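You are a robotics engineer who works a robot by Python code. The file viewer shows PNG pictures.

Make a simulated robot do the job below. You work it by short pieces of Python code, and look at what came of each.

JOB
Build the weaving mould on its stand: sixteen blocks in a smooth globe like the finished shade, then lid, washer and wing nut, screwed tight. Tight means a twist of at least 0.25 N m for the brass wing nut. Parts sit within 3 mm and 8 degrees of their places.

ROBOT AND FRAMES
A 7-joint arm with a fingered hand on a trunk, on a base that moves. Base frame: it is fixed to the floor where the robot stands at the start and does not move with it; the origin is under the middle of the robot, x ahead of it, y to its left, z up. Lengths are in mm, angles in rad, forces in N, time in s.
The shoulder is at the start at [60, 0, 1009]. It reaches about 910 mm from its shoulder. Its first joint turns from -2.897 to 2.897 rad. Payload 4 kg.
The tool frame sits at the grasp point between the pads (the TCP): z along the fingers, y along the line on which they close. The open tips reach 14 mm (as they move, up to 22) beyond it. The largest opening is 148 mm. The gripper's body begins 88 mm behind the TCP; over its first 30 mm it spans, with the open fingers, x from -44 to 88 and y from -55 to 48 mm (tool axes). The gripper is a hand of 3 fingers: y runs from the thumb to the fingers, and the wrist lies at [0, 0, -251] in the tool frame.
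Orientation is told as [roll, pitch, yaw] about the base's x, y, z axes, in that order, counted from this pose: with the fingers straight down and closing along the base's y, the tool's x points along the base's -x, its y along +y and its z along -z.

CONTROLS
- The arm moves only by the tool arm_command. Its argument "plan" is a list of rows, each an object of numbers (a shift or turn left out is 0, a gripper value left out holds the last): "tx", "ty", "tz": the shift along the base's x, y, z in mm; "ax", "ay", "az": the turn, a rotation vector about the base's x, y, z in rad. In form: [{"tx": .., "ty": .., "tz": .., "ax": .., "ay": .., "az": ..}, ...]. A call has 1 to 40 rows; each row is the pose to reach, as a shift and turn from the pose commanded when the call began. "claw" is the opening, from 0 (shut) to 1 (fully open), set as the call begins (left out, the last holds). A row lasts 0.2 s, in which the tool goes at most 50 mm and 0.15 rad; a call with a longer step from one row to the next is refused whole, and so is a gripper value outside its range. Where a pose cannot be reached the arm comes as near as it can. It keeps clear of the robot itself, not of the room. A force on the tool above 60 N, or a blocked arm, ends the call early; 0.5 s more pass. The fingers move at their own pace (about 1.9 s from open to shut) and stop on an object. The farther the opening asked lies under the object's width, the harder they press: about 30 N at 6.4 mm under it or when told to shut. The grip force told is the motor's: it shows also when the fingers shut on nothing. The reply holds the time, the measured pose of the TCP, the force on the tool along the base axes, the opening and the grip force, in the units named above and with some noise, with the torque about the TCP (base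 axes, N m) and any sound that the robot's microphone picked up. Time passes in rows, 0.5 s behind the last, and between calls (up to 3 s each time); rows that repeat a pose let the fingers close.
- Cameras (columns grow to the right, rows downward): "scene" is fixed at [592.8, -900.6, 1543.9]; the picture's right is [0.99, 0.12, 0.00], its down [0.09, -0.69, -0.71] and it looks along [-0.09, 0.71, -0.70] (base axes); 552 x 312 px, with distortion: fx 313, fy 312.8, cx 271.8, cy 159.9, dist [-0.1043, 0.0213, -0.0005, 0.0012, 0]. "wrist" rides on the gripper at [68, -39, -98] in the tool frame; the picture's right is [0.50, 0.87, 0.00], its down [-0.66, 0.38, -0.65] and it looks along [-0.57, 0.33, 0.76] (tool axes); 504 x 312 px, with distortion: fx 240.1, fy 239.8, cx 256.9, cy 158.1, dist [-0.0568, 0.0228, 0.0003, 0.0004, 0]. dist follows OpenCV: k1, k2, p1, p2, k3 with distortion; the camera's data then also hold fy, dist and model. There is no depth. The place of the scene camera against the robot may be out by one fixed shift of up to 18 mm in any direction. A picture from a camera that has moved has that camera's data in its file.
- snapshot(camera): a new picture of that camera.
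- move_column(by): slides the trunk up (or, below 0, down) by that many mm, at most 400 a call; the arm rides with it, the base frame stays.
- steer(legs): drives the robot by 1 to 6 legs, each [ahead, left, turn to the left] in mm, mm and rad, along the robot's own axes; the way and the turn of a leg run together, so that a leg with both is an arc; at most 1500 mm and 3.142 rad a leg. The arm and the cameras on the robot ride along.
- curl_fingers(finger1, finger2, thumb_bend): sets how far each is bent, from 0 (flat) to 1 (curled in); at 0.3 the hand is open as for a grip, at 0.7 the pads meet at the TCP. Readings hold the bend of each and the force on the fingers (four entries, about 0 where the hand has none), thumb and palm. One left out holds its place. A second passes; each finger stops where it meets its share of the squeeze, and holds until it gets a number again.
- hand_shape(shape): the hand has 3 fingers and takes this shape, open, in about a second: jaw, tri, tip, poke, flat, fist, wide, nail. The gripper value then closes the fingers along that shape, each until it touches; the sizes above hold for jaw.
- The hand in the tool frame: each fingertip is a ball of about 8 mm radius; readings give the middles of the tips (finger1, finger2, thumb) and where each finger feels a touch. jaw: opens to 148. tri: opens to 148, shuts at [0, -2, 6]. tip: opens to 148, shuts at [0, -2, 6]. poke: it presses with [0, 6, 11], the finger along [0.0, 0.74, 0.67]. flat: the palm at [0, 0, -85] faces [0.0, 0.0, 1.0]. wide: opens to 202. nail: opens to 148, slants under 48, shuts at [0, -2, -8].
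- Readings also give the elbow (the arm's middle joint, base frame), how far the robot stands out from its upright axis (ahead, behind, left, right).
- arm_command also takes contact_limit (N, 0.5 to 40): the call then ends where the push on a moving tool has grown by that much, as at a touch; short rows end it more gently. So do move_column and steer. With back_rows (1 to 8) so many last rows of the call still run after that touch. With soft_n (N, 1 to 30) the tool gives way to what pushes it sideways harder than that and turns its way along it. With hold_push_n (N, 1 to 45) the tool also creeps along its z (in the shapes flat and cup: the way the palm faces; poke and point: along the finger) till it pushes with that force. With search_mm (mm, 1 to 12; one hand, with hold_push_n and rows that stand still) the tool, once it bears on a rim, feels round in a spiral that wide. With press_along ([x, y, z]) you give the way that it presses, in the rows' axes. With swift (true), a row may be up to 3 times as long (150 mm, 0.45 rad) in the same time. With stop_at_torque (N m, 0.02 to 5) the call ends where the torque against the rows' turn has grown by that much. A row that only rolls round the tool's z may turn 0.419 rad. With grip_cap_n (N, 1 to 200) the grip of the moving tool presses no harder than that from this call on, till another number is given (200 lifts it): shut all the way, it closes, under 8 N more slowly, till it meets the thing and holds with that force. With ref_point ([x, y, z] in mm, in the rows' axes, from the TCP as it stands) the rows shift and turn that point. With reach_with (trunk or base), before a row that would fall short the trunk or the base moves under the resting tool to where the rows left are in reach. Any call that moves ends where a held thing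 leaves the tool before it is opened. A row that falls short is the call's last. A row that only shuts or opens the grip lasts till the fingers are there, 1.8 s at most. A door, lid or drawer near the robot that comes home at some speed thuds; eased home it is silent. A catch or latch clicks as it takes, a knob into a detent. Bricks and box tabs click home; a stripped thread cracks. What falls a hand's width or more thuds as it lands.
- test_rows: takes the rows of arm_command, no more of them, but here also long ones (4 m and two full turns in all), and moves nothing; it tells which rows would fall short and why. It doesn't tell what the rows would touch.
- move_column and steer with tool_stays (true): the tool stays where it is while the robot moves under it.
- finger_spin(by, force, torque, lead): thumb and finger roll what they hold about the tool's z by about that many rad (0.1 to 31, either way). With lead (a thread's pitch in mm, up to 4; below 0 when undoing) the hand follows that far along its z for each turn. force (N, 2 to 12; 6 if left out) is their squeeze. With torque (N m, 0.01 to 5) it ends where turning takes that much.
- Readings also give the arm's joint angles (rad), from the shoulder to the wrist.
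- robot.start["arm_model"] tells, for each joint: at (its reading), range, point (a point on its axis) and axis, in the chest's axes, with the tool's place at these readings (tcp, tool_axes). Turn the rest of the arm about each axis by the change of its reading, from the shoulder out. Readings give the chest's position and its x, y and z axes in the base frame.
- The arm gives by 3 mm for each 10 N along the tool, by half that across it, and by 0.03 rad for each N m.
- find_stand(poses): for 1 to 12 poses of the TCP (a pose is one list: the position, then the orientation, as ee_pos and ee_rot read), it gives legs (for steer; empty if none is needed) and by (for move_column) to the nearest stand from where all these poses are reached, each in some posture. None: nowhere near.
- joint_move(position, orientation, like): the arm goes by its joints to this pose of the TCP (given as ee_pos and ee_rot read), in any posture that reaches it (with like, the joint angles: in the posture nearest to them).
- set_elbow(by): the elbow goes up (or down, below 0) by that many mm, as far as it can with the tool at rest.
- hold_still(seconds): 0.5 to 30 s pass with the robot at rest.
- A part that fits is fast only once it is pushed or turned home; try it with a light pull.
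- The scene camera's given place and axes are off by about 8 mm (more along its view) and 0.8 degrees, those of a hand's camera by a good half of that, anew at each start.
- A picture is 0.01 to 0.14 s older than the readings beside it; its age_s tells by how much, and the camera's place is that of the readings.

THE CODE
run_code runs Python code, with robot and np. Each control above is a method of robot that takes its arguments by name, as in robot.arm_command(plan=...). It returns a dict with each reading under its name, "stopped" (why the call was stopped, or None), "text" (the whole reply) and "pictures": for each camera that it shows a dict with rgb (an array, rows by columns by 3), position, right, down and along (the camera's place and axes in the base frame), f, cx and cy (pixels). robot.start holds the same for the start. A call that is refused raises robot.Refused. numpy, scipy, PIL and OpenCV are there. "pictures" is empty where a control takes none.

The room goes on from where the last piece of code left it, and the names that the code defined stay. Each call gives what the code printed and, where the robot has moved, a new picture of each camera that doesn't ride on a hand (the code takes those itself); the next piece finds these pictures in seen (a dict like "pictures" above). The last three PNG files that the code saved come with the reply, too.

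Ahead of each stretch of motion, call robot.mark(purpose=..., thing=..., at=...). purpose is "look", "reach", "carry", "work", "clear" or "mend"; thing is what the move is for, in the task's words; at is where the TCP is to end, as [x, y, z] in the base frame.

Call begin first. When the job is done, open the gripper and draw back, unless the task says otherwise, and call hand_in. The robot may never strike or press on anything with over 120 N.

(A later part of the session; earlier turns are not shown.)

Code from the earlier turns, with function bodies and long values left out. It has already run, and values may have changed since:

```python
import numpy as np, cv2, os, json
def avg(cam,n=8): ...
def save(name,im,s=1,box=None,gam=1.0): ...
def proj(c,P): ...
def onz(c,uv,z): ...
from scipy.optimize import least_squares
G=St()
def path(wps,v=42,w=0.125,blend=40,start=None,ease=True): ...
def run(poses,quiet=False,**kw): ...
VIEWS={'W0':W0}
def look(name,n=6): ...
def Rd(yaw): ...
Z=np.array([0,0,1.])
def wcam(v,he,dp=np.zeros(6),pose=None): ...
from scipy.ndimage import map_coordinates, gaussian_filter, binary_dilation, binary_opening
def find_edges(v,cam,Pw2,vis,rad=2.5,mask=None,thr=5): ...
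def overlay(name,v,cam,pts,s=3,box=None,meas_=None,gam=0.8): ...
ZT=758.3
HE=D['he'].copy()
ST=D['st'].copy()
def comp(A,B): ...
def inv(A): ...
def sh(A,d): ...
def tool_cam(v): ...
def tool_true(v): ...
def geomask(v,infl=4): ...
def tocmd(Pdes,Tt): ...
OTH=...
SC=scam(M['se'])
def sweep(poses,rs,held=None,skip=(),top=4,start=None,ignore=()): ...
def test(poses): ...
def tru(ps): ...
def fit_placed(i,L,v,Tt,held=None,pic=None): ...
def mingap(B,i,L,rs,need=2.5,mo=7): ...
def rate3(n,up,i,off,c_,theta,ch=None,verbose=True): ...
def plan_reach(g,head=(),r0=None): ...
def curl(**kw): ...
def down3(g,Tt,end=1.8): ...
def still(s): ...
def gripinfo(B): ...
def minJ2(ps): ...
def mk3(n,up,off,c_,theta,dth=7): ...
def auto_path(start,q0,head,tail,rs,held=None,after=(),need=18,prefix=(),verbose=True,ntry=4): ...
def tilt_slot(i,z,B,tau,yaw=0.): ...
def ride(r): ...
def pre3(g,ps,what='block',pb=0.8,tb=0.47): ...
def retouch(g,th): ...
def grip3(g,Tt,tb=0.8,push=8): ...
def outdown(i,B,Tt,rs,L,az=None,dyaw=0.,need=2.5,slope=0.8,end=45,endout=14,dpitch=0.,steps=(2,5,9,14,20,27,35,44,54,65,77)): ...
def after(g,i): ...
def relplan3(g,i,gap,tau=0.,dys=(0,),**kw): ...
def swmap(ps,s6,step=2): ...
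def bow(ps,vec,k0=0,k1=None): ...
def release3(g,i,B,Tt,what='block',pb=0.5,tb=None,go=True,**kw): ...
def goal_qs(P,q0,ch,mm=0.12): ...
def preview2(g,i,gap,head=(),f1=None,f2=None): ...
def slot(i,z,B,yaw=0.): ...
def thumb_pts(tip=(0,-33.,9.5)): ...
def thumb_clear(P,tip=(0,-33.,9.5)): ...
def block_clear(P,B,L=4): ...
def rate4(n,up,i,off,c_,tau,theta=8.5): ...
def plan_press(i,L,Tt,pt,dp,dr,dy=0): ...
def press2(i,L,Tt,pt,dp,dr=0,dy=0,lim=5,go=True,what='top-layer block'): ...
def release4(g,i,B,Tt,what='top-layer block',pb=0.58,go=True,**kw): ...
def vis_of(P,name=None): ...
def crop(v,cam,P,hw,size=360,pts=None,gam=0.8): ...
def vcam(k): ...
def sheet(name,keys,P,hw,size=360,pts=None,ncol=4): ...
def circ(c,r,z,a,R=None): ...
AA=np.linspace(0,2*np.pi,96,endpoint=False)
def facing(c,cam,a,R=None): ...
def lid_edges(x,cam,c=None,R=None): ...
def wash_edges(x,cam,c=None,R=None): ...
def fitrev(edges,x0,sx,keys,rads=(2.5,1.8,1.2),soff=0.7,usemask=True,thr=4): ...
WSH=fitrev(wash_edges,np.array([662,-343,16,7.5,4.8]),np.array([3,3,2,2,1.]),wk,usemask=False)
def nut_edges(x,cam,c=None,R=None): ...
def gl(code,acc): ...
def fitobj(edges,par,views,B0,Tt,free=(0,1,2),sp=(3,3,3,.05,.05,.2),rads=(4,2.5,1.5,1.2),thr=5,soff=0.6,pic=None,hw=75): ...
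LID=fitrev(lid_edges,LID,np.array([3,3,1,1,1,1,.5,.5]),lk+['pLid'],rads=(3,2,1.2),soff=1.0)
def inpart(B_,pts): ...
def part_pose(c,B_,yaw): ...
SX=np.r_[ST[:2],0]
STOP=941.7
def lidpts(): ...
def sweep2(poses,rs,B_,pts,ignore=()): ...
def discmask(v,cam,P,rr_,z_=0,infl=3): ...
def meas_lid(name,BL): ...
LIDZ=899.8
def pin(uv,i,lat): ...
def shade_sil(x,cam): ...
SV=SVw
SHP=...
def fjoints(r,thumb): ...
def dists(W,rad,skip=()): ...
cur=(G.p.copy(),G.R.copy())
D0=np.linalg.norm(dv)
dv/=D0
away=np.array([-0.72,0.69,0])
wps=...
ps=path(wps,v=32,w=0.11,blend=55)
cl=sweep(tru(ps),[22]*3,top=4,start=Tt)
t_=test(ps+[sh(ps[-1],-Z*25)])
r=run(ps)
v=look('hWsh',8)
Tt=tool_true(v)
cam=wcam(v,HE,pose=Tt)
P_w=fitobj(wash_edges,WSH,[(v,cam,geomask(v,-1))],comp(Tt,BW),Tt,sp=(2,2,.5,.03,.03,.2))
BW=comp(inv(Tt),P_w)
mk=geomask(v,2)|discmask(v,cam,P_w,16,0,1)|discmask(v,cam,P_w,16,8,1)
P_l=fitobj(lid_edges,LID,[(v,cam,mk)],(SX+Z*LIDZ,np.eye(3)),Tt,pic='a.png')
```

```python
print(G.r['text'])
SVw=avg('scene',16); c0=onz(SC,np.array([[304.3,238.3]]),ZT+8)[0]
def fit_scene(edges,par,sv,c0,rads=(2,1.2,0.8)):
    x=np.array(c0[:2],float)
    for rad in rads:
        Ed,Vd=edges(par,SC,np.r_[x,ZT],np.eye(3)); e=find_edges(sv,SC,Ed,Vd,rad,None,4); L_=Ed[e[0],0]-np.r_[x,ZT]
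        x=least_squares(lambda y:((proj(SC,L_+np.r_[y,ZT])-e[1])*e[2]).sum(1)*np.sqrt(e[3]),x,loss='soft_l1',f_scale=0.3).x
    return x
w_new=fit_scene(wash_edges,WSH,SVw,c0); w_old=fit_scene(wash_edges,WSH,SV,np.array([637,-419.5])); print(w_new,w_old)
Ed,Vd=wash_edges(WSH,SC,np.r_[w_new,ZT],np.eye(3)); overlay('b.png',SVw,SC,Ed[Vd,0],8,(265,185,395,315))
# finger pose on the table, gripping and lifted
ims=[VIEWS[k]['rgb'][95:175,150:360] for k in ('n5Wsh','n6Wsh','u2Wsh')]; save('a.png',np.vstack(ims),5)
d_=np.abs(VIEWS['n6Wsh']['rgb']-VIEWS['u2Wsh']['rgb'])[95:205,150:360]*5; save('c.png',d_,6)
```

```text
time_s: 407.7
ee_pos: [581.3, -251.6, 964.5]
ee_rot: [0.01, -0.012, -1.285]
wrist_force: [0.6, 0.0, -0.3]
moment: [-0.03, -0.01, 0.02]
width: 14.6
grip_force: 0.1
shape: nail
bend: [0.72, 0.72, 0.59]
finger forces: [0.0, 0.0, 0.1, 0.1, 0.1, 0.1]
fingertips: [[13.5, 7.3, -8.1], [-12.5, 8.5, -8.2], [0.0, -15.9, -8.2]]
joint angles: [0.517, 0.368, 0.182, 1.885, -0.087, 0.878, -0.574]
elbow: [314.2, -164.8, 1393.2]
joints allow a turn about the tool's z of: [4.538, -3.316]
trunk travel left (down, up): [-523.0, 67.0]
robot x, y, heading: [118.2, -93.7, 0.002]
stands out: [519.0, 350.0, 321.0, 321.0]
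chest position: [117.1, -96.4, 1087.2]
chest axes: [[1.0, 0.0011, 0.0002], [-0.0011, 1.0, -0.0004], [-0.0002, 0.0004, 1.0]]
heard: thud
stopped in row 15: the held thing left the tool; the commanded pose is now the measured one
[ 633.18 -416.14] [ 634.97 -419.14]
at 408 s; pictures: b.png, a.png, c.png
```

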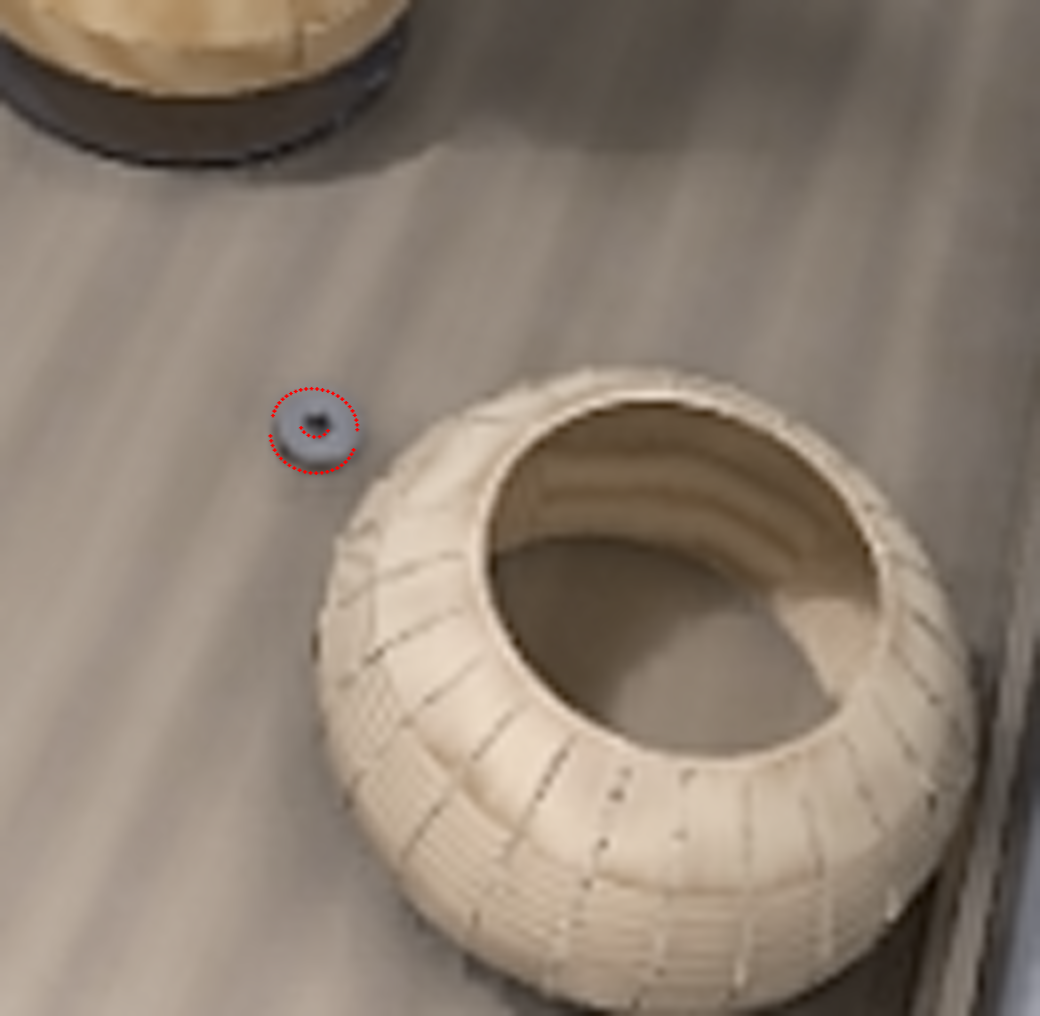

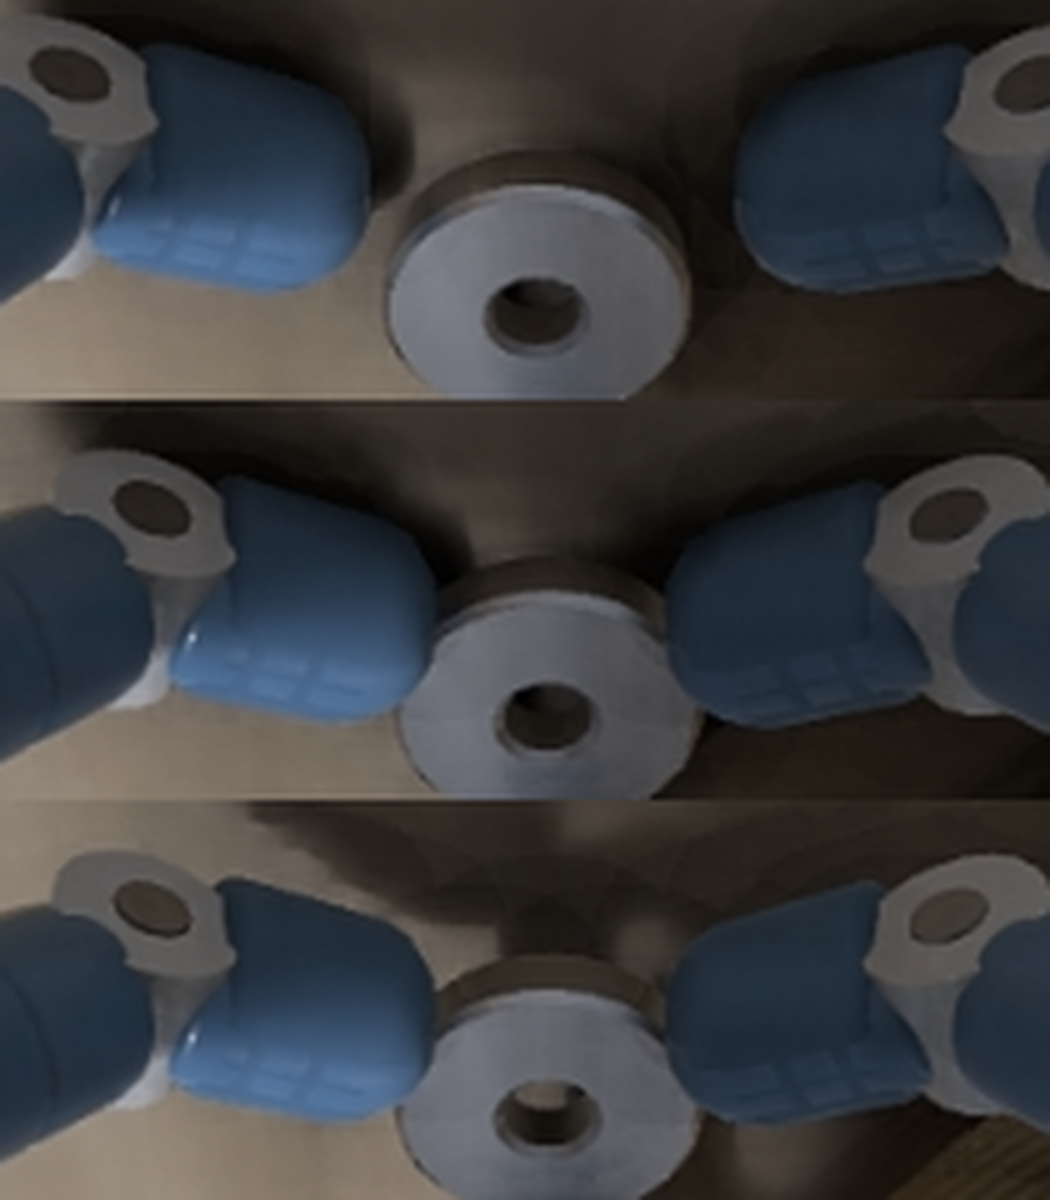

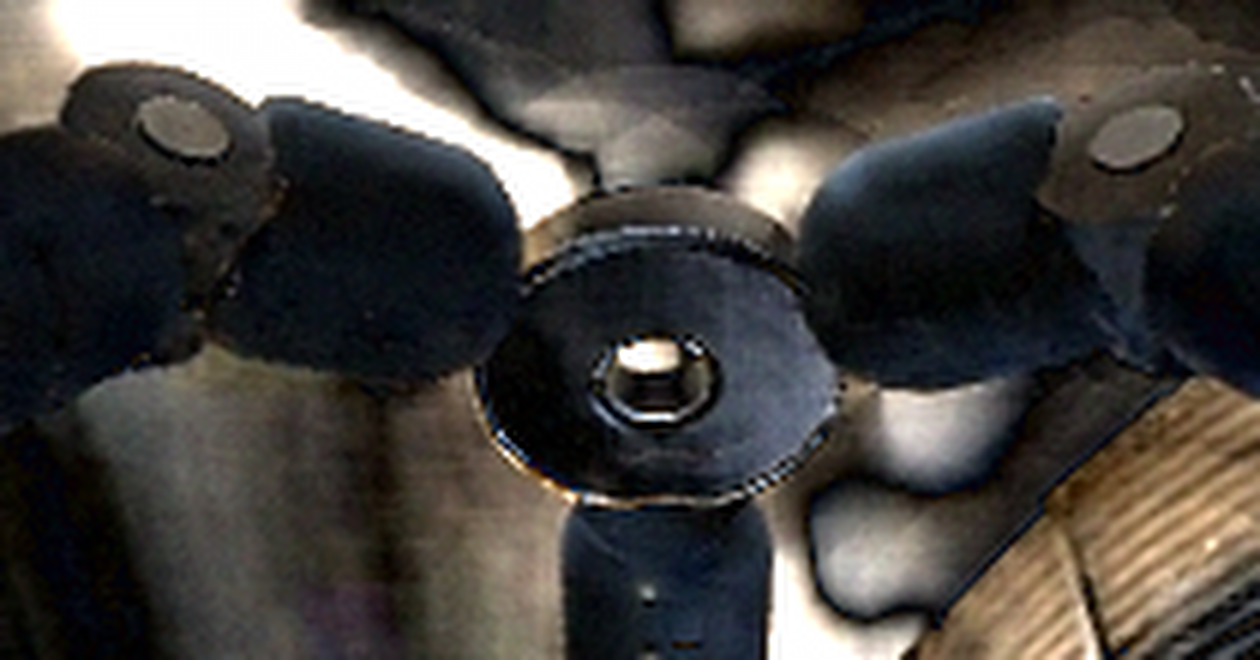

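```python
v=VIEWS['hWsh']; Tt=tool_true(v); G.off=np.array([1.2,-0.3,0.3]); P_w=(np.r_[w_new+[1.3,-0.7],ZT],np.eye(3)); OTH['washer']=(P_w[0][:2].copy(),16,ZT+8)
d_=SHP[:2]-P_w[0][:2]; ywW=np.degrees(np.arctan2(d_[1],d_[0]))-90; cur=(G.p.copy(),G.R.copy()); dv=(P_w[0]-SX)*[1,1,0]; dv/=np.linalg.norm(dv)
hv=(P_w[0]+Z*17-Rd(ywW)@[0,-1,0]+G.off,Rd(ywW))
wps=[(SX+dv*150+Z*935,Rd(-108)),(hv[0]+Z*70+away*10,Rd(ywW)),hv]
ps=path(wps,v=42,w=0.13,blend=55); cl=sweep(tru(ps),[26]*3,top=4,start=Tt,ignore=('washer','table')); t_=test(ps+[sh(ps[-1],-Z*20)]); print(len(ps),cl,t_)
assert cl[0][0]>10 and 'every row' in t_
robot.mark(purpose='mend',thing='washer',at=(hv[0]-Z*17).tolist())
r=run(ps,claw=37/148); print(r['bend'],r.get('touch'))
v=look('m1Wsh',5); Tt=tool_true(v); cam=wcam(v,HE,pose=Tt); G.off=G.p-Tt[0]
P_w=fitobj(wash_edges,WSH,[(v,cam,geomask(v,0))],P_w,Tt,sp=(3,3,1,.05,.05,.2),pic='a.png',rads=(6,4,2.5,1.5,1.2)); BW=comp(inv(Tt),P_w); print('washer in tool',BW[0].round(2),'tips',inpart(BW,G.r['fingertips']))
```

```text
12 [(15.1, 'shade', 'F2', 11), (34.2, 'stud', 'F1', 0), (41.2, 'knob', 'F1', 0), (47.1, 'P3L2', 'cam', 11)] every row is in reach
time_s=410.9; stopped=None; ee_pos=[637.1, -418.9, 776.3]; ee_rot=[-0.001, -0.002, -2.331]; wrist_force=[0.0, -0.4, -0.2]; moment=[0.0, 0.01, 0.0]; width=36.1; grip_force=0.0; fingertips=[[22.3, 13.2, -8.0], [-22.9, 12.8, -7.9], [0.3, -27.2, -8.2]]; finger forces=[0.0, 0.0, 0.1, 0.0, 0.1, 0.1]; joint angles=[0.562, 1.026, -0.082, 1.335, 0.096, 0.784, 0.087]
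[0.65, 0.64, 0.53] None
fit [ 634.85 -414.74  761.32] d [ 0.37  2.1  -0.49] rot [ 0. -0.  0.] sd [0.09 0.26 0.36 0.   0.   0.  ] soff [0. 0.] n [53] med 0.16
washer in tool [ 2.22 -3.85 14.75] tips [[26.4, 22.7], [30.1, 22.7], [23.4, 23.0]]
at 411 s; pictures: scene, a.png
```

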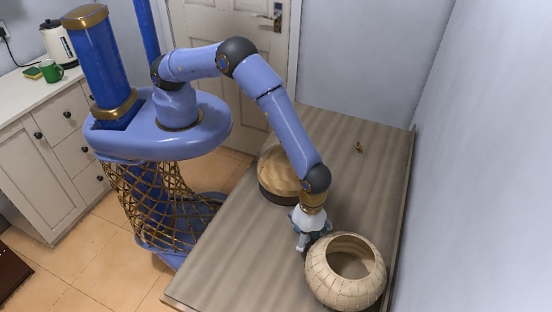

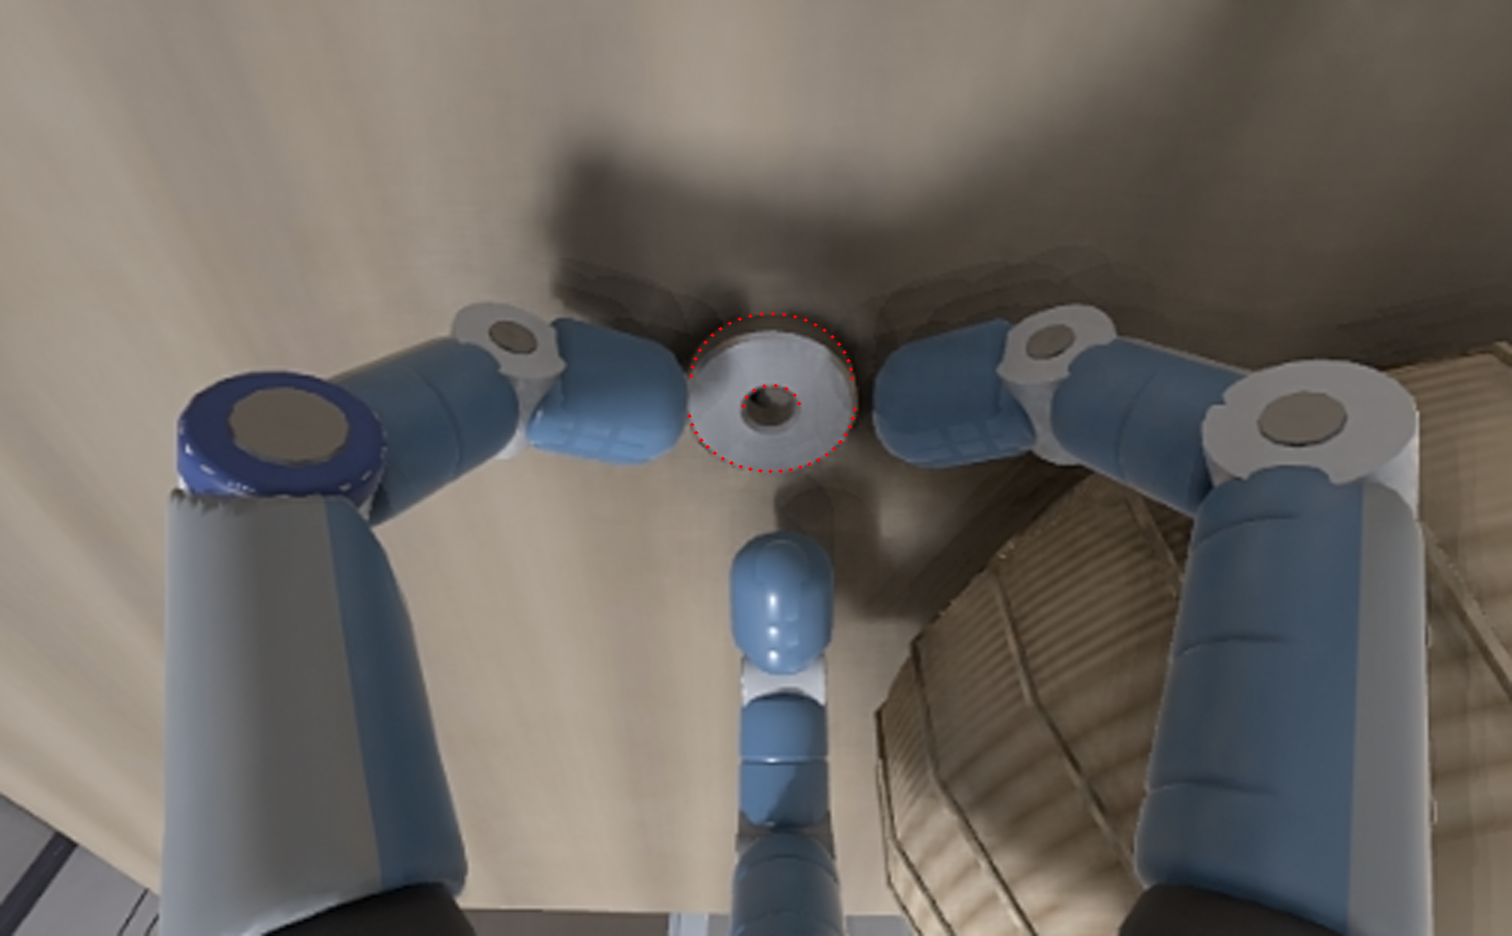

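```python
cur=(G.p.copy(),G.R.copy()); pk=(cur[0]+Tt[1]@(BW[0]-[0,-0.5,0]),cur[1])
r=run([sh(pk,Z*d_) for d_ in (13,10,5,2.5)])
v=look('m2Wsh',3); Tt=tool_true(v); cam=wcam(v,HE,pose=Tt); G.off=G.p-Tt[0]
P_w=fitobj(wash_edges,WSH,[(v,cam,geomask(v,0))],P_w,Tt,sp=(3,3,1,.05,.05,.2)); BW=comp(inv(Tt),P_w); print('washer in tool',BW[0].round(2),'tips',inpart(BW,G.r['fingertips']))
if not r['stopped'] and max(r['finger forces'])<2 and np.hypot(BW[0][0],BW[0][1]+0.5)<2.5:
    r=run([(G.p,G.R)]*4,hold_push_n=10); print(r['text'])
    v=look('m3Wsh',4); Tt=tool_true(v); cam=wcam(v,HE,pose=Tt)
    P_w=fitobj(wash_edges,WSH,[(v,cam,geomask(v,0))],P_w,Tt,sp=(3,3,1,.05,.05,.2),pic='a.png'); BW=comp(inv(Tt),P_w); print('washer in tool',BW[0].round(2),'tips',inpart(BW,G.r['fingertips']))
    if G.r.get('touch'): print(inpart(BW,[t_ for t_ in G.r['touch'] if t_]))
```

```text
time_s=412.1; stopped=None; ee_pos=[635.8, -415.1, 766.2]; ee_rot=[0.001, -0.002, -2.331]; wrist_force=[-0.5, -0.7, -0.8]; moment=[-0.01, 0.0, 0.0]; width=36.1; grip_force=0.1; fingertips=[[22.3, 13.2, -8.0], [-22.9, 12.8, -7.9], [0.3, -27.2, -8.2]]; finger forces=[0.0, 0.1, 0.0, 0.0, 0.0, 0.0]; joint angles=[0.557, 1.042, -0.08, 1.346, 0.098, 0.757, 0.091]
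fit [ 634.3  -415.56  762.57] d [-0.56 -0.81  1.25] rot [-0. -0.  0.] sd [0.08 0.25 0.29 0.   0.   0.  ] soff [0. 0.] n [51] med 0.15
washer in tool [-0.2  -0.49  3.56] tips [[26.3, 11.5], [26.3, 11.5], [26.7, 11.7]]
time_s=413.2; stopped=None; ee_pos=[635.5, -414.4, 761.4]; ee_rot=[0.001, -0.002, -2.331]; wrist_force=[-1.8, 2.1, 10.7]; moment=[0.06, 0.1, -0.04]; width=37.7; grip_force=0.1; fingertips=[[22.7, 13.2, -9.8], [-23.0, 13.4, -8.7], [0.1, -25.8, -8.8]]; finger forces=[2.3, 2.6, 0.0, 0.0, 5.5, 0.1]; joint angles=[0.559, 1.054, -0.08, 1.339, 0.099, 0.752, 0.091]
time_s: 413.2
ee_pos: [635.5, -414.4, 761.4]
ee_rot: [0.001, -0.002, -2.331]
wrist_force: [-1.8, 2.1, 10.7]
mean force: [-0.76, 0.25, 5.83]
moment: [0.06, 0.1, -0.04]
width: 37.7
grip_force: 0.1
shape: nail
bend: [0.65, 0.65, 0.53]
finger forces: [2.3, 2.6, 0.0, 0.0, 5.5, 0.1]
fingertips: [[22.7, 13.2, -9.8], [-23.0, 13.4, -8.7], [0.1, -25.8, -8.8]]
touch: [[19.2, 9.6, -0.6], [-18.7, 11.3, -1.0], [0.2, -25.5, -0.8]]
joint angles: [0.559, 1.054, -0.08, 1.339, 0.099, 0.752, 0.091]
elbow: [437.8, -261.8, 1224.8]
joints allow a turn about the tool's z of: [3.491, -3.665]
trunk travel left (down, up): [-523.0, 67.0]
robot x, y, heading: [118.2, -93.7, 0.002]
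stands out: [594.0, 350.0, 321.0, 395.0]
chest position: [117.0, -96.9, 1088.6]
chest axes: [[1.0, 0.0011, 0.0007], [-0.0011, 1.0, -0.0004], [-0.0007, 0.0004, 1.0]]
fit [ 634.93 -415.05  762.5 ] d [ 0.64  0.51 -0.07] rot [-0. -0.  0.] sd [0.08 0.24 0.28 0.   0.   0.  ] soff [0. 0.] n [45] med 0.15
washer in tool [-0.34 -0.3  -0.82] tips [[26.7, 9.0], [26.5, 7.9], [25.5, 8.0]]
[[21.9, -0.2], [21.7, 0.2], [25.2, -0.0]]
at 413 s; pictures: scene, a.png
```

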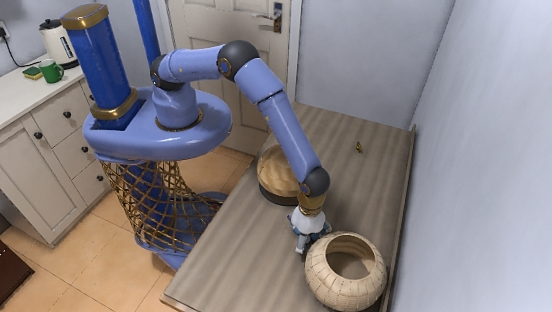

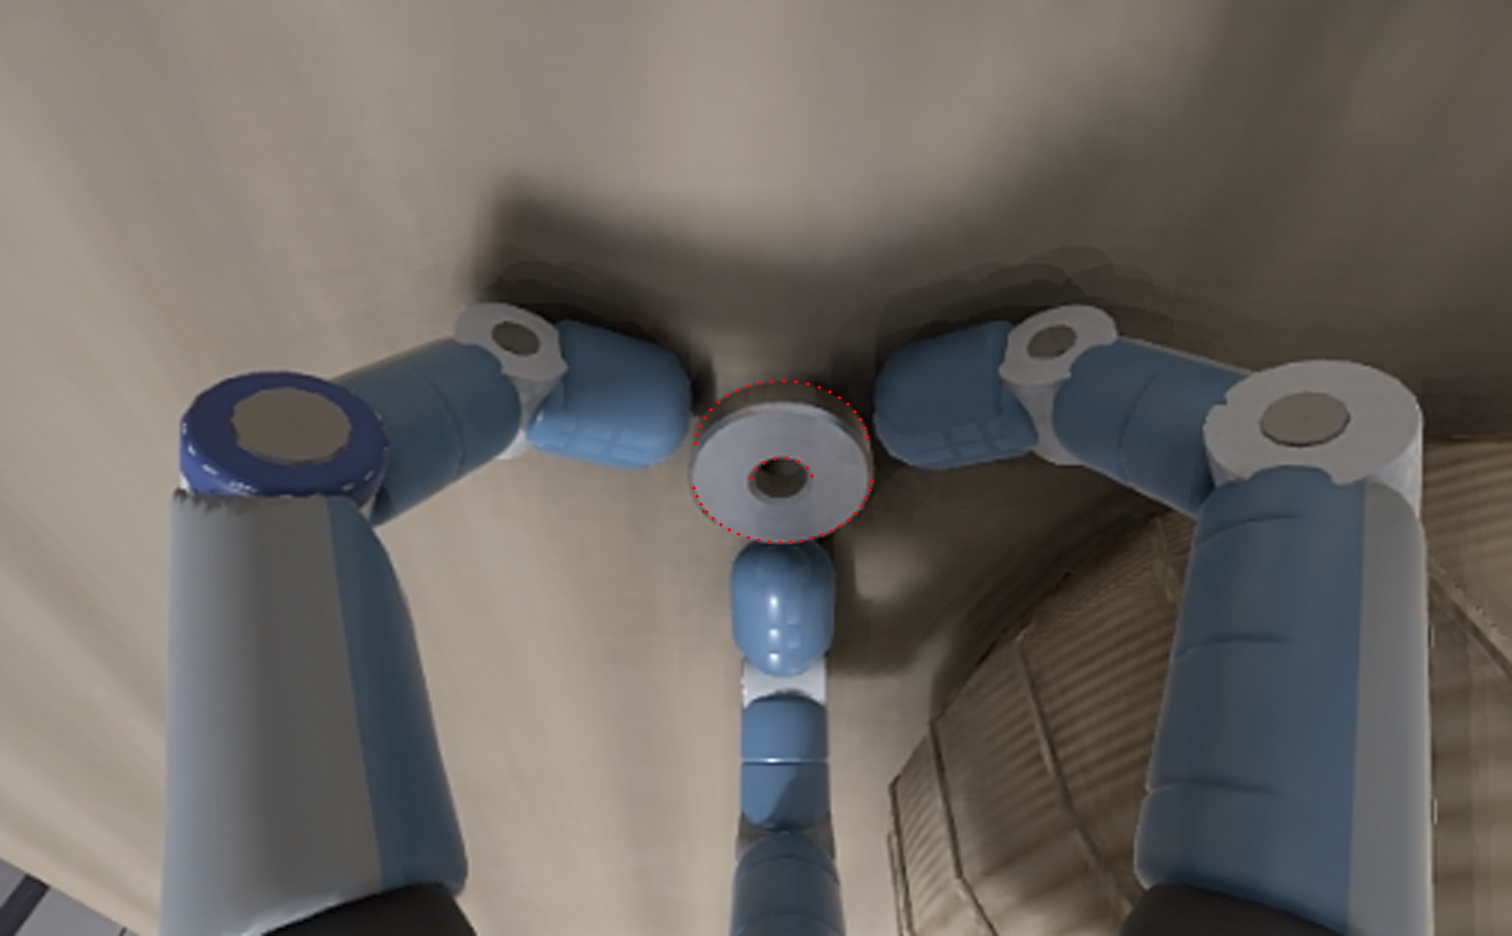

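```python
G.p=Tt[0]+G.off-Z*3; cur=(G.p.copy(),G.R.copy())
r=run([cur]*4,claw=0,grip_cap_n=12,hold_push_n=10); print(r['text'])
v=look('m4Wsh',6); Tt=tool_true(v); cam=wcam(v,HE,pose=Tt)
P_w=fitobj(wash_edges,WSH,[(v,cam,geomask(v,-1))],P_w,Tt,sp=(3,3,1,.05,.05,.2),pic='a.png'); BW=comp(inv(Tt),P_w); print('washer in tool',BW[0].round(2),'tips',inpart(BW,G.r['fingertips']))
if G.r.get('touch'): print(inpart(BW,[t_ for t_ in G.r['touch'] if t_]))
save('c.png',v['rgb'],7,(170,80,350,210))
```

```text
time_s=414.4; stopped=None; ee_pos=[636.5, -414.8, 758.8]; ee_rot=[0.005, -0.001, -2.331]; wrist_force=[-0.1, -0.2, 6.3]; moment=[0.03, 0.0, 0.01]; width=30.8; grip_force=12.3; fingertips=[[18.6, 10.0, -10.4], [-18.8, 9.2, -10.4], [0.0, -22.4, -9.9]]; finger forces=[10.4, 10.4, 0.0, 0.1, 9.9, 0.0]; joint angles=[0.559, 1.056, -0.08, 1.337, 0.099, 0.749, 0.091]
time_s: 414.4
ee_pos: [636.5, -414.8, 758.8]
ee_rot: [0.005, -0.001, -2.331]
wrist_force: [-0.1, -0.2, 6.3]
mean force: [-0.36, 0.3, 8.87]
moment: [0.03, 0.0, 0.01]
width: 30.8
grip_force: 12.3
shape: nail
bend: [0.7, 0.69, 0.55]
finger forces: [10.4, 10.4, 0.0, 0.1, 9.9, 0.0]
fingertips: [[18.6, 10.0, -10.4], [-18.8, 9.2, -10.4], [0.0, -22.4, -9.9]]
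touch: [[13.7, 7.6, -7.4], [-15.0, 7.2, -7.5], [0.3, -17.8, -8.8]]
joint angles: [0.559, 1.056, -0.08, 1.337, 0.099, 0.749, 0.091]
elbow: [439.6, -263.9, 1224.1]
joints allow a turn about the tool's z of: [3.491, -3.665]
trunk travel left (down, up): [-523.0, 67.0]
robot x, y, heading: [118.2, -93.7, 0.002]
stands out: [591.0, 350.0, 321.0, 393.0]
chest position: [117.5, -97.1, 1088.4]
chest axes: [[1.0, 0.0011, 0.0003], [-0.0011, 1.0, -0.0002], [-0.0003, 0.0002, 1.0]]
fit [ 635.58 -414.65  761.4 ] d [ 0.65  0.4  -1.1 ] rot [-0. -0. -0.] sd [0.08 0.28 0.31 0.   0.   0.  ] soff [0. 0.] n [36] med 0.1
washer in tool [ 0.02 -0.57 -2.24] tips [[21.4, 8.2], [21.2, 8.2], [21.9, 7.6]]
[[15.9, 5.2], [16.9, 5.3], [17.3, 6.5]]
at 414 s; pictures: scene, a.png, c.png
```

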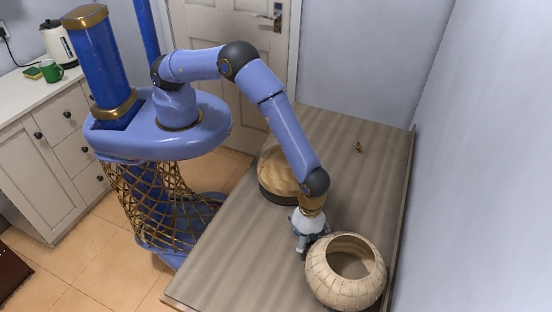

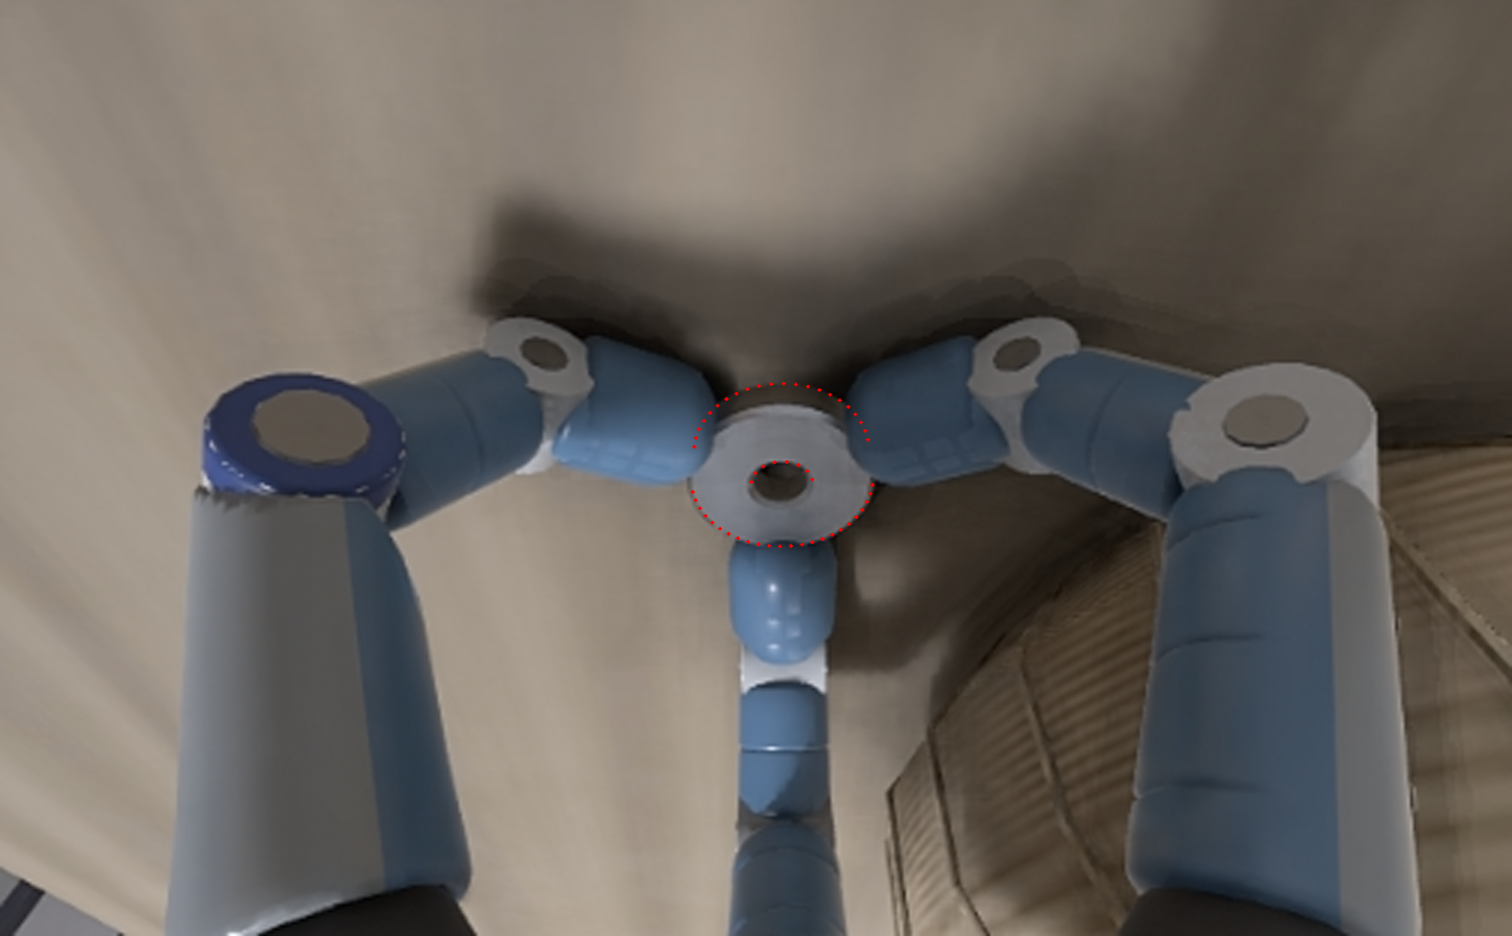

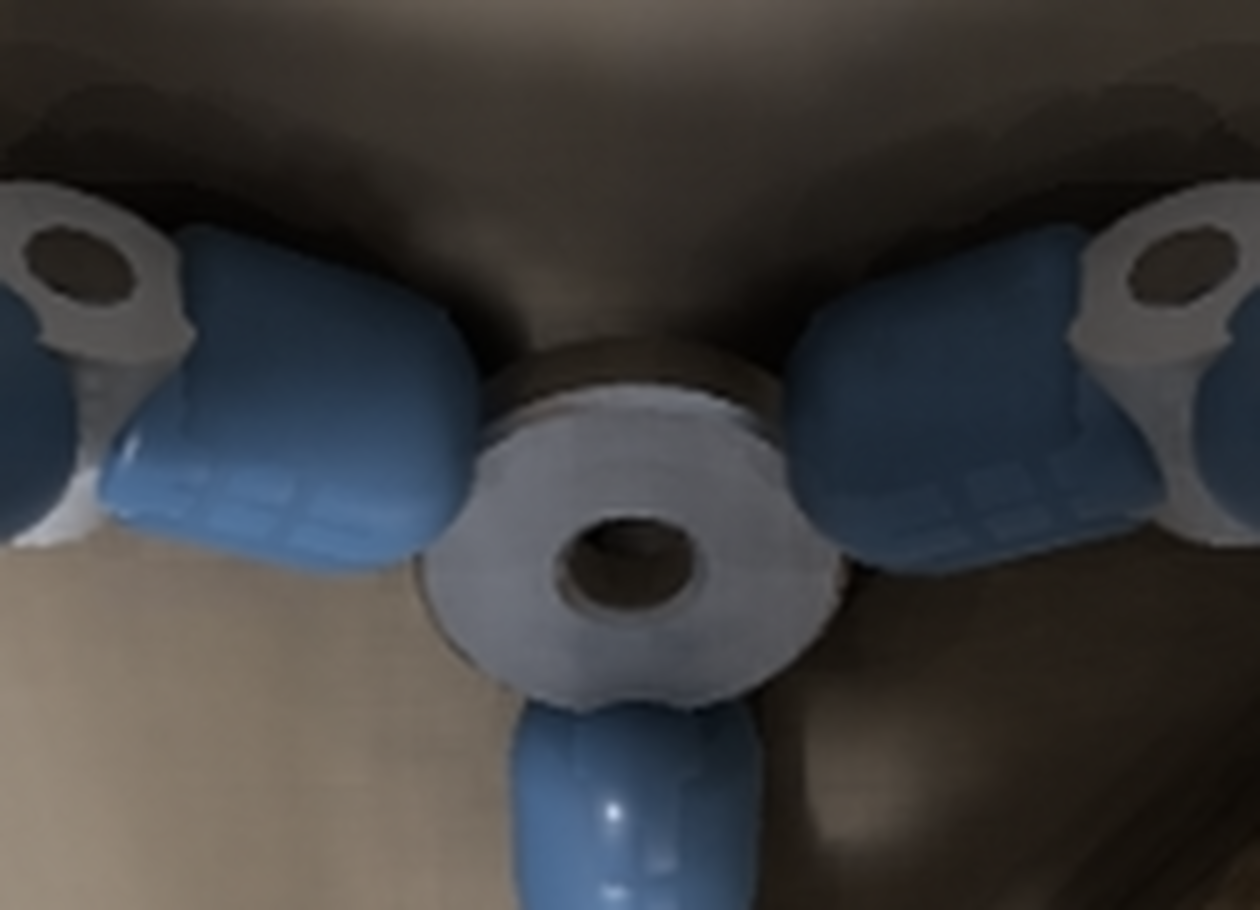

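```python
G.p=Tt[0]+G.off-Z*2; cur=(G.p.copy(),G.R.copy())
robot.mark(purpose='carry',thing='washer',at=[float(ST[0]),float(ST[1]),926.])
r=run([sh(cur,Z*d_) for d_ in (5,12)]); print(r['bend'],r.get('touch'))
def inhand(name,BW,n=5):
    v=look(name,n); Tt=tool_true(v); cam=wcam(v,HE,pose=Tt)
    P_=fitobj(wash_edges,WSH,[(v,cam,geomask(v,-1))],comp(Tt,BW),Tt,sp=(2,2,1,.03,.03,.2),rads=(2.5,1.5,1.2)); B_=comp(inv(Tt),P_)
    print('washer in tool',B_[0].round(2),'hole px',proj(cam,P_[0]+Z*8).round(2),'tips',inpart(B_,G.r['fingertips']),'touch',inpart(B_,[t_ for t_ in G.r['touch'] if t_]) if G.r.get('touch') else None); return v,Tt,B_
print('before',proj(wcam(VIEWS['m4Wsh'],HE,pose=Tt),P_w[0]+Z*8).round(2))
v1,Tt,BW=inhand('m5Wsh',BW); G.off=G.p-Tt[0]
r=still(1.5); v2,Tt,BW=inhand('m6Wsh',BW)
save('c.png',np.vstack([np.abs(VIEWS['m4Wsh']['rgb']-v1['rgb'])[110:200,170:350]*5,np.abs(v2['rgb']-v1['rgb'])[110:200,170:350]*10]),6); save('a.png',v2['rgb'],7,(170,80,350,210))
```

```text
time_s=415.3; stopped=None; ee_pos=[635.1, -414.7, 770.2]; ee_rot=[0.003, -0.001, -2.331]; wrist_force=[0.7, -0.2, 0.1]; moment=[0.04, -0.02, -0.04]; width=29.2; grip_force=11.9; fingertips=[[18.3, 9.8, -8.1], [-18.7, 10.4, -8.9], [0.0, -22.4, -9.9]]; finger forces=[8.1, 7.9, 0.0, 0.0, 7.5, 0.0]; joint angles=[0.557, 1.03, -0.082, 1.354, 0.098, 0.759, 0.089]
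[0.69, 0.69, 0.55] [[13.5, 7.2, -7.9], [-13.4, 6.8, -7.7], [-0.3, -17.2, -7.7]]
before [[260.17 161.36]]
fit [ 633.85 -414.47  770.97] d [-0.33 -0.23 -1.56] rot [ 0. -0. -0.] sd [0.09 0.25 0.3  0.   0.   0.  ] soff [0. 0.] n [38] med 0.15
washer in tool [-0.38 -0.64 -0.67] hole px [[259.61 159.76]] tips [[21.4, 7.4], [21.4, 8.3], [21.8, 9.1]] touch [[15.9, 7.2], [15.0, 7.1], [16.6, 7.0]]
time_s=416.8; stopped=None; ee_pos=[635.1, -414.7, 770.2]; ee_rot=[0.003, -0.001, -2.331]; wrist_force=[0.2, 0.2, -1.8]; moment=[0.05, -0.02, -0.03]; width=28.9; grip_force=12.5; fingertips=[[18.3, 9.8, -8.1], [-18.7, 10.4, -8.9], [0.3, -21.7, -9.2]]; finger forces=[7.3, 8.0, 0.0, 0.0, 7.7, 0.0]; joint angles=[0.557, 1.031, -0.082, 1.353, 0.098, 0.761, 0.089]
bend [0.69, 0.69, 0.55] touch [[12.8, 7.4, -8.0], [-14.7, 7.0, -8.0], [0.1, -16.6, -8.3]]
fit [ 633.81 -414.13  771.05] d [-0.04  0.38  0.08] rot [-0.  0.  0.] sd [0.08 0.23 0.29 0.   0.   0.  ] soff [0. 0.] n [39] med 0.14
washer in tool [-0.13 -0.94 -0.75] hole px [[259.36 159.33]] tips [[21.3, 7.4], [21.7, 8.2], [20.8, 8.4]] touch [[15.4, 7.3], [16.6, 7.3], [15.7, 7.5]]
at 417 s; pictures: scene, c.png, a.png
```

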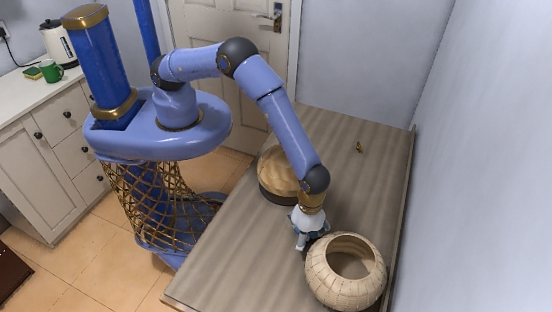

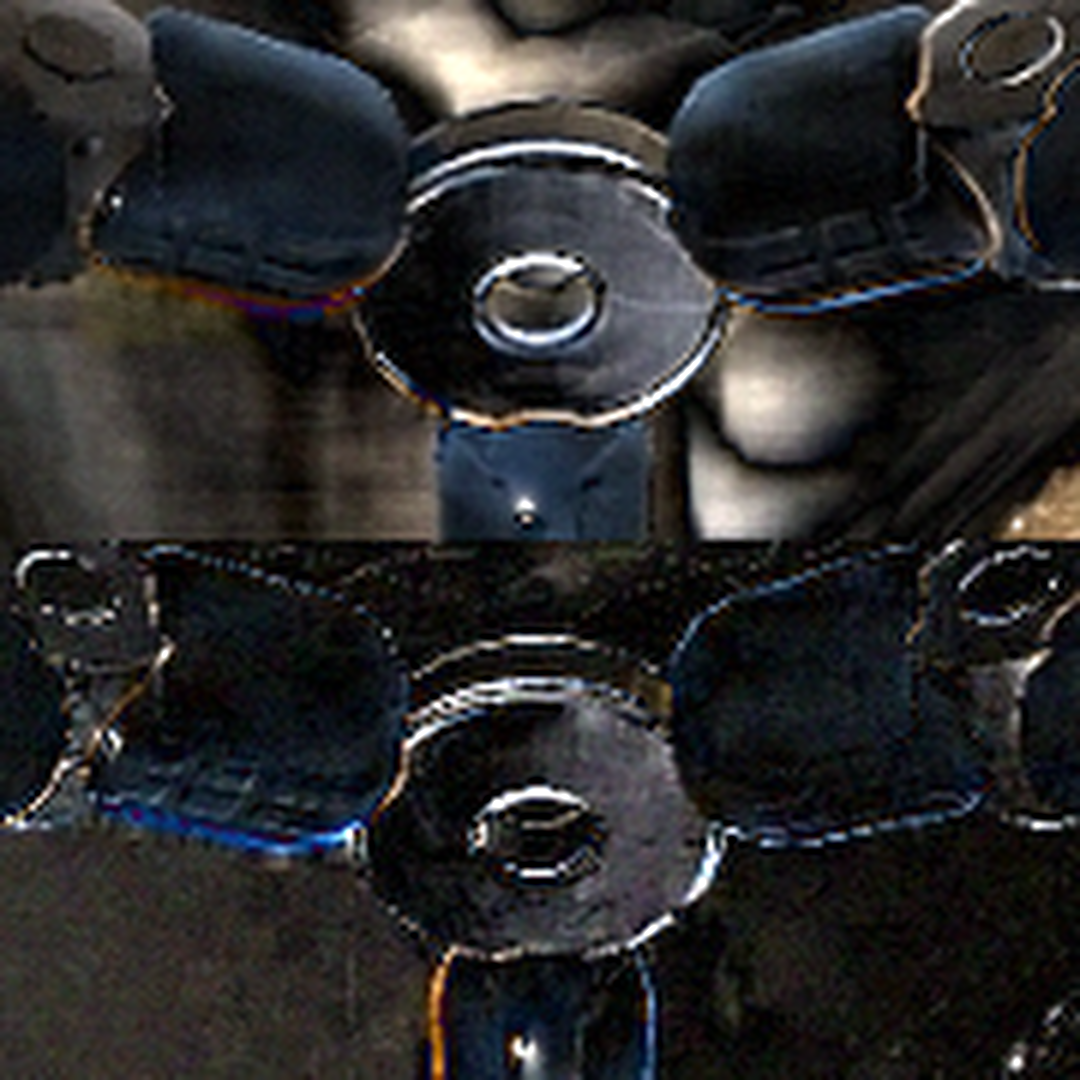

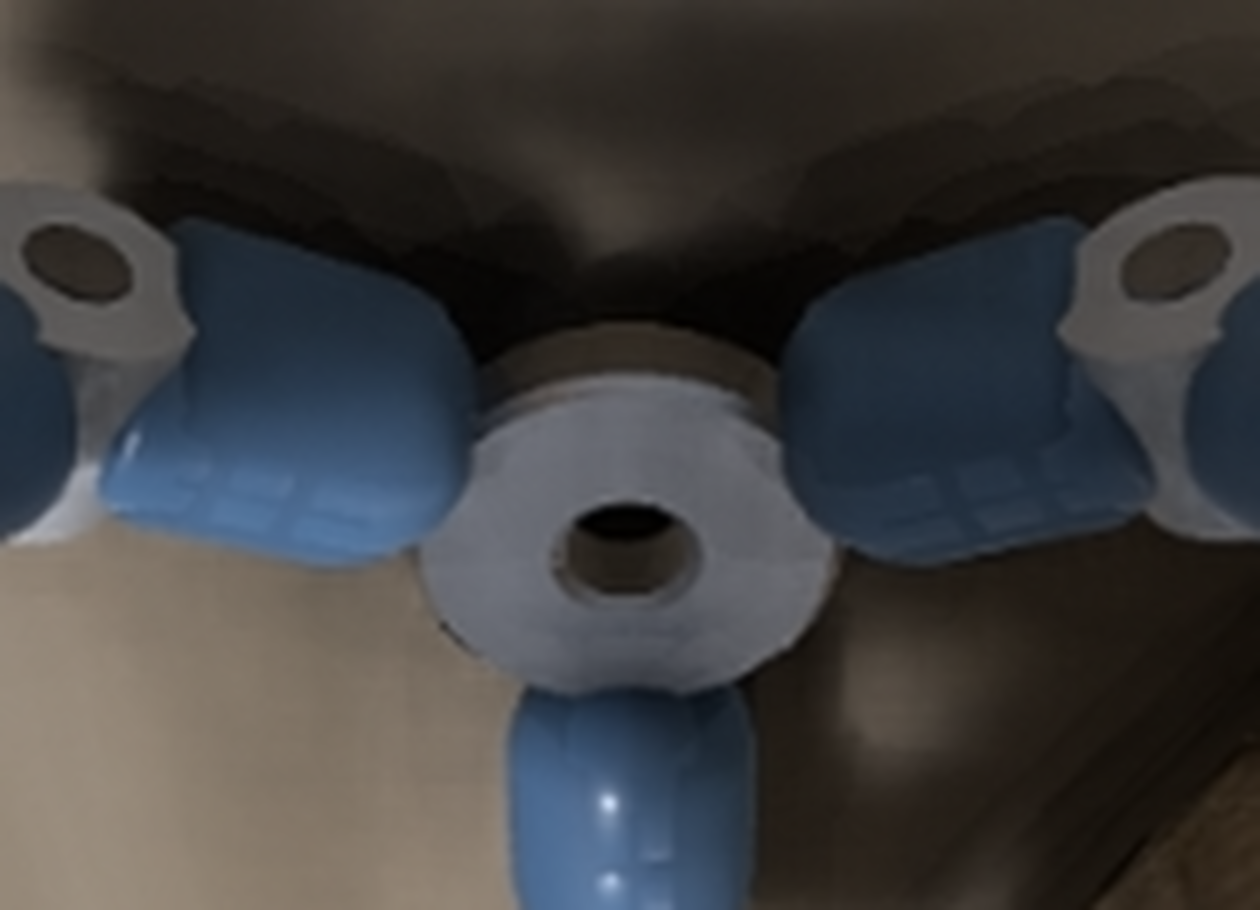

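```python
def shift(a,b,mask):
    ga,gb=[gaussian_filter(x['rgb'],(0.8,0.8,0)) for x in (a,b)]; yy,xx=np.nonzero(mask)
    def f(p): 
        return np.concatenate([map_coordinates(gb[...,k],[yy+p[1],xx+p[0]],order=3)*p[2]+p[3]-ga[yy,xx,k] for k in range(3)])
    return least_squares(f,[0,0,1,0],loss='soft_l1',f_scale=2,x_scale=[.1,.1,.01,1]).x[:2].round(2)
def box(x0,y0,x1,y1): m_=np.zeros((312,504),bool); m_[y0:y1,x0:x1]=True; return m_
REG=dict(hole=box(246,148,274,170),near=box(245,122,275,140),thumbpin=box(170,108,192,126),f1pin=box(328,108,350,126),thumbtip=box(200,150,225,166),f1tip=box(296,150,322,166),f2=box(240,182,282,205))
def cmp_(a,b): print(a,b,{k:shift(VIEWS[a],VIEWS[b],m_).tolist() for k,m_ in REG.items()})
cmp_('n6Wsh','u2Wsh'); cmp_('m4Wsh','m5Wsh'); cmp_('m5Wsh','m6Wsh')
v3=look('m7Wsh',5); cmp_('m6Wsh','m7Wsh'); print(robot.snapshot(camera='wrist')['text'][:300])
tc=tool_cam(v3); p0=np.array([0,-0.8,-8.7]); print('px per mm down',proj(tc,p0+[0,0,1])-proj(tc,p0),'per mm x',proj(tc,p0+[1,0,0])-proj(tc,p0),'per mm y',proj(tc,p0+[0,1,0])-proj(tc,p0))
```

```text
n6Wsh u2Wsh {'hole': [-0.2, -0.19], 'near': [-0.49, -0.2], 'thumbpin': [0.11, 0.41], 'f1pin': [-0.17, 0.2], 'thumbtip': [0.22, -0.14], 'f1tip': [14.27, -2.83], 'f2': [0.08, -0.22]}
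m4Wsh m5Wsh {'hole': [-0.48, -1.54], 'near': [-0.22, -1.31], 'thumbpin': [-0.0, 0.13], 'f1pin': [-1.1, -0.27], 'thumbtip': [0.29, -0.69], 'f1tip': [-1.36, -1.04], 'f2': [0.13, -1.1]}
m5Wsh m6Wsh {'hole': [-0.15, -0.53], 'near': [-0.46, -0.53], 'thumbpin': [-0.26, -0.27], 'f1pin': [-0.17, -0.28], 'thumbtip': [-0.28, -0.42], 'f1tip': [-0.29, -0.21], 'f2': [-0.5, -0.3]}
m6Wsh m7Wsh {'hole': [-0.0, -0.0], 'near': [0.01, -0.0], 'thumbpin': [-0.0, -0.0], 'f1pin': [0.0, -0.0], 'thumbtip': [0.0, 0.0], 'f1tip': [0.0, -0.0], 'f2': [0.01, 0.0]}
taken
px per mm down [[-0.01 -1.28]] per mm x [[ 0.98 -1.29]] per mm y [[1.7  0.72]]
at 417 s; pictures: none, as the robot has not moved
```

```python
r=still(2.0); v2,Tt,BW=inhand('m8Wsh',BW); cmp_('m6Wsh','m8Wsh')
```

```text
time_s=418.8; stopped=None; ee_pos=[635.1, -414.7, 770.1]; ee_rot=[0.003, -0.001, -2.331]; wrist_force=[0.8, 0.6, 0.4]; moment=[0.0, 0.0, 0.01]; width=28.5; grip_force=11.8; fingertips=[[17.9, 9.2, -9.7], [-18.7, 10.4, -8.9], [0.3, -21.7, -9.2]]; finger forces=[7.1, 8.0, 0.0, 0.0, 7.2, 0.0]; joint angles=[0.559, 1.031, -0.082, 1.353, 0.098, 0.761, 0.089]
bend [0.69, 0.69, 0.55] touch [[12.5, 7.1, -8.8], [-15.2, 6.5, -8.2], [-0.1, -17.9, -8.0]]
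fit [ 633.8  -413.47  771.02] d [-0.01  0.66  0.08] rot [-0. -0. -0.] sd [0.08 0.29 0.36 0.   0.   0.  ] soff [0. 0.] n [37] med 0.22
washer in tool [ 0.35 -1.4  -0.83] hole px [[259.03 158.48]] tips [[20.5, 8.9], [22.4, 8.1], [20.3, 8.3]] touch [[14.8, 8.0], [17.4, 7.4], [16.5, 7.1]]
m6Wsh m8Wsh {'hole': [-0.5, -0.99], 'near': [-0.87, -1.27], 'thumbpin': [-0.42, -0.36], 'f1pin': [-0.23, -0.51], 'thumbtip': [-0.26, -0.66], 'f1tip': [-0.17, -0.51], 'f2': [-0.61, -0.41]}
at 419 s; pictures: scene
```

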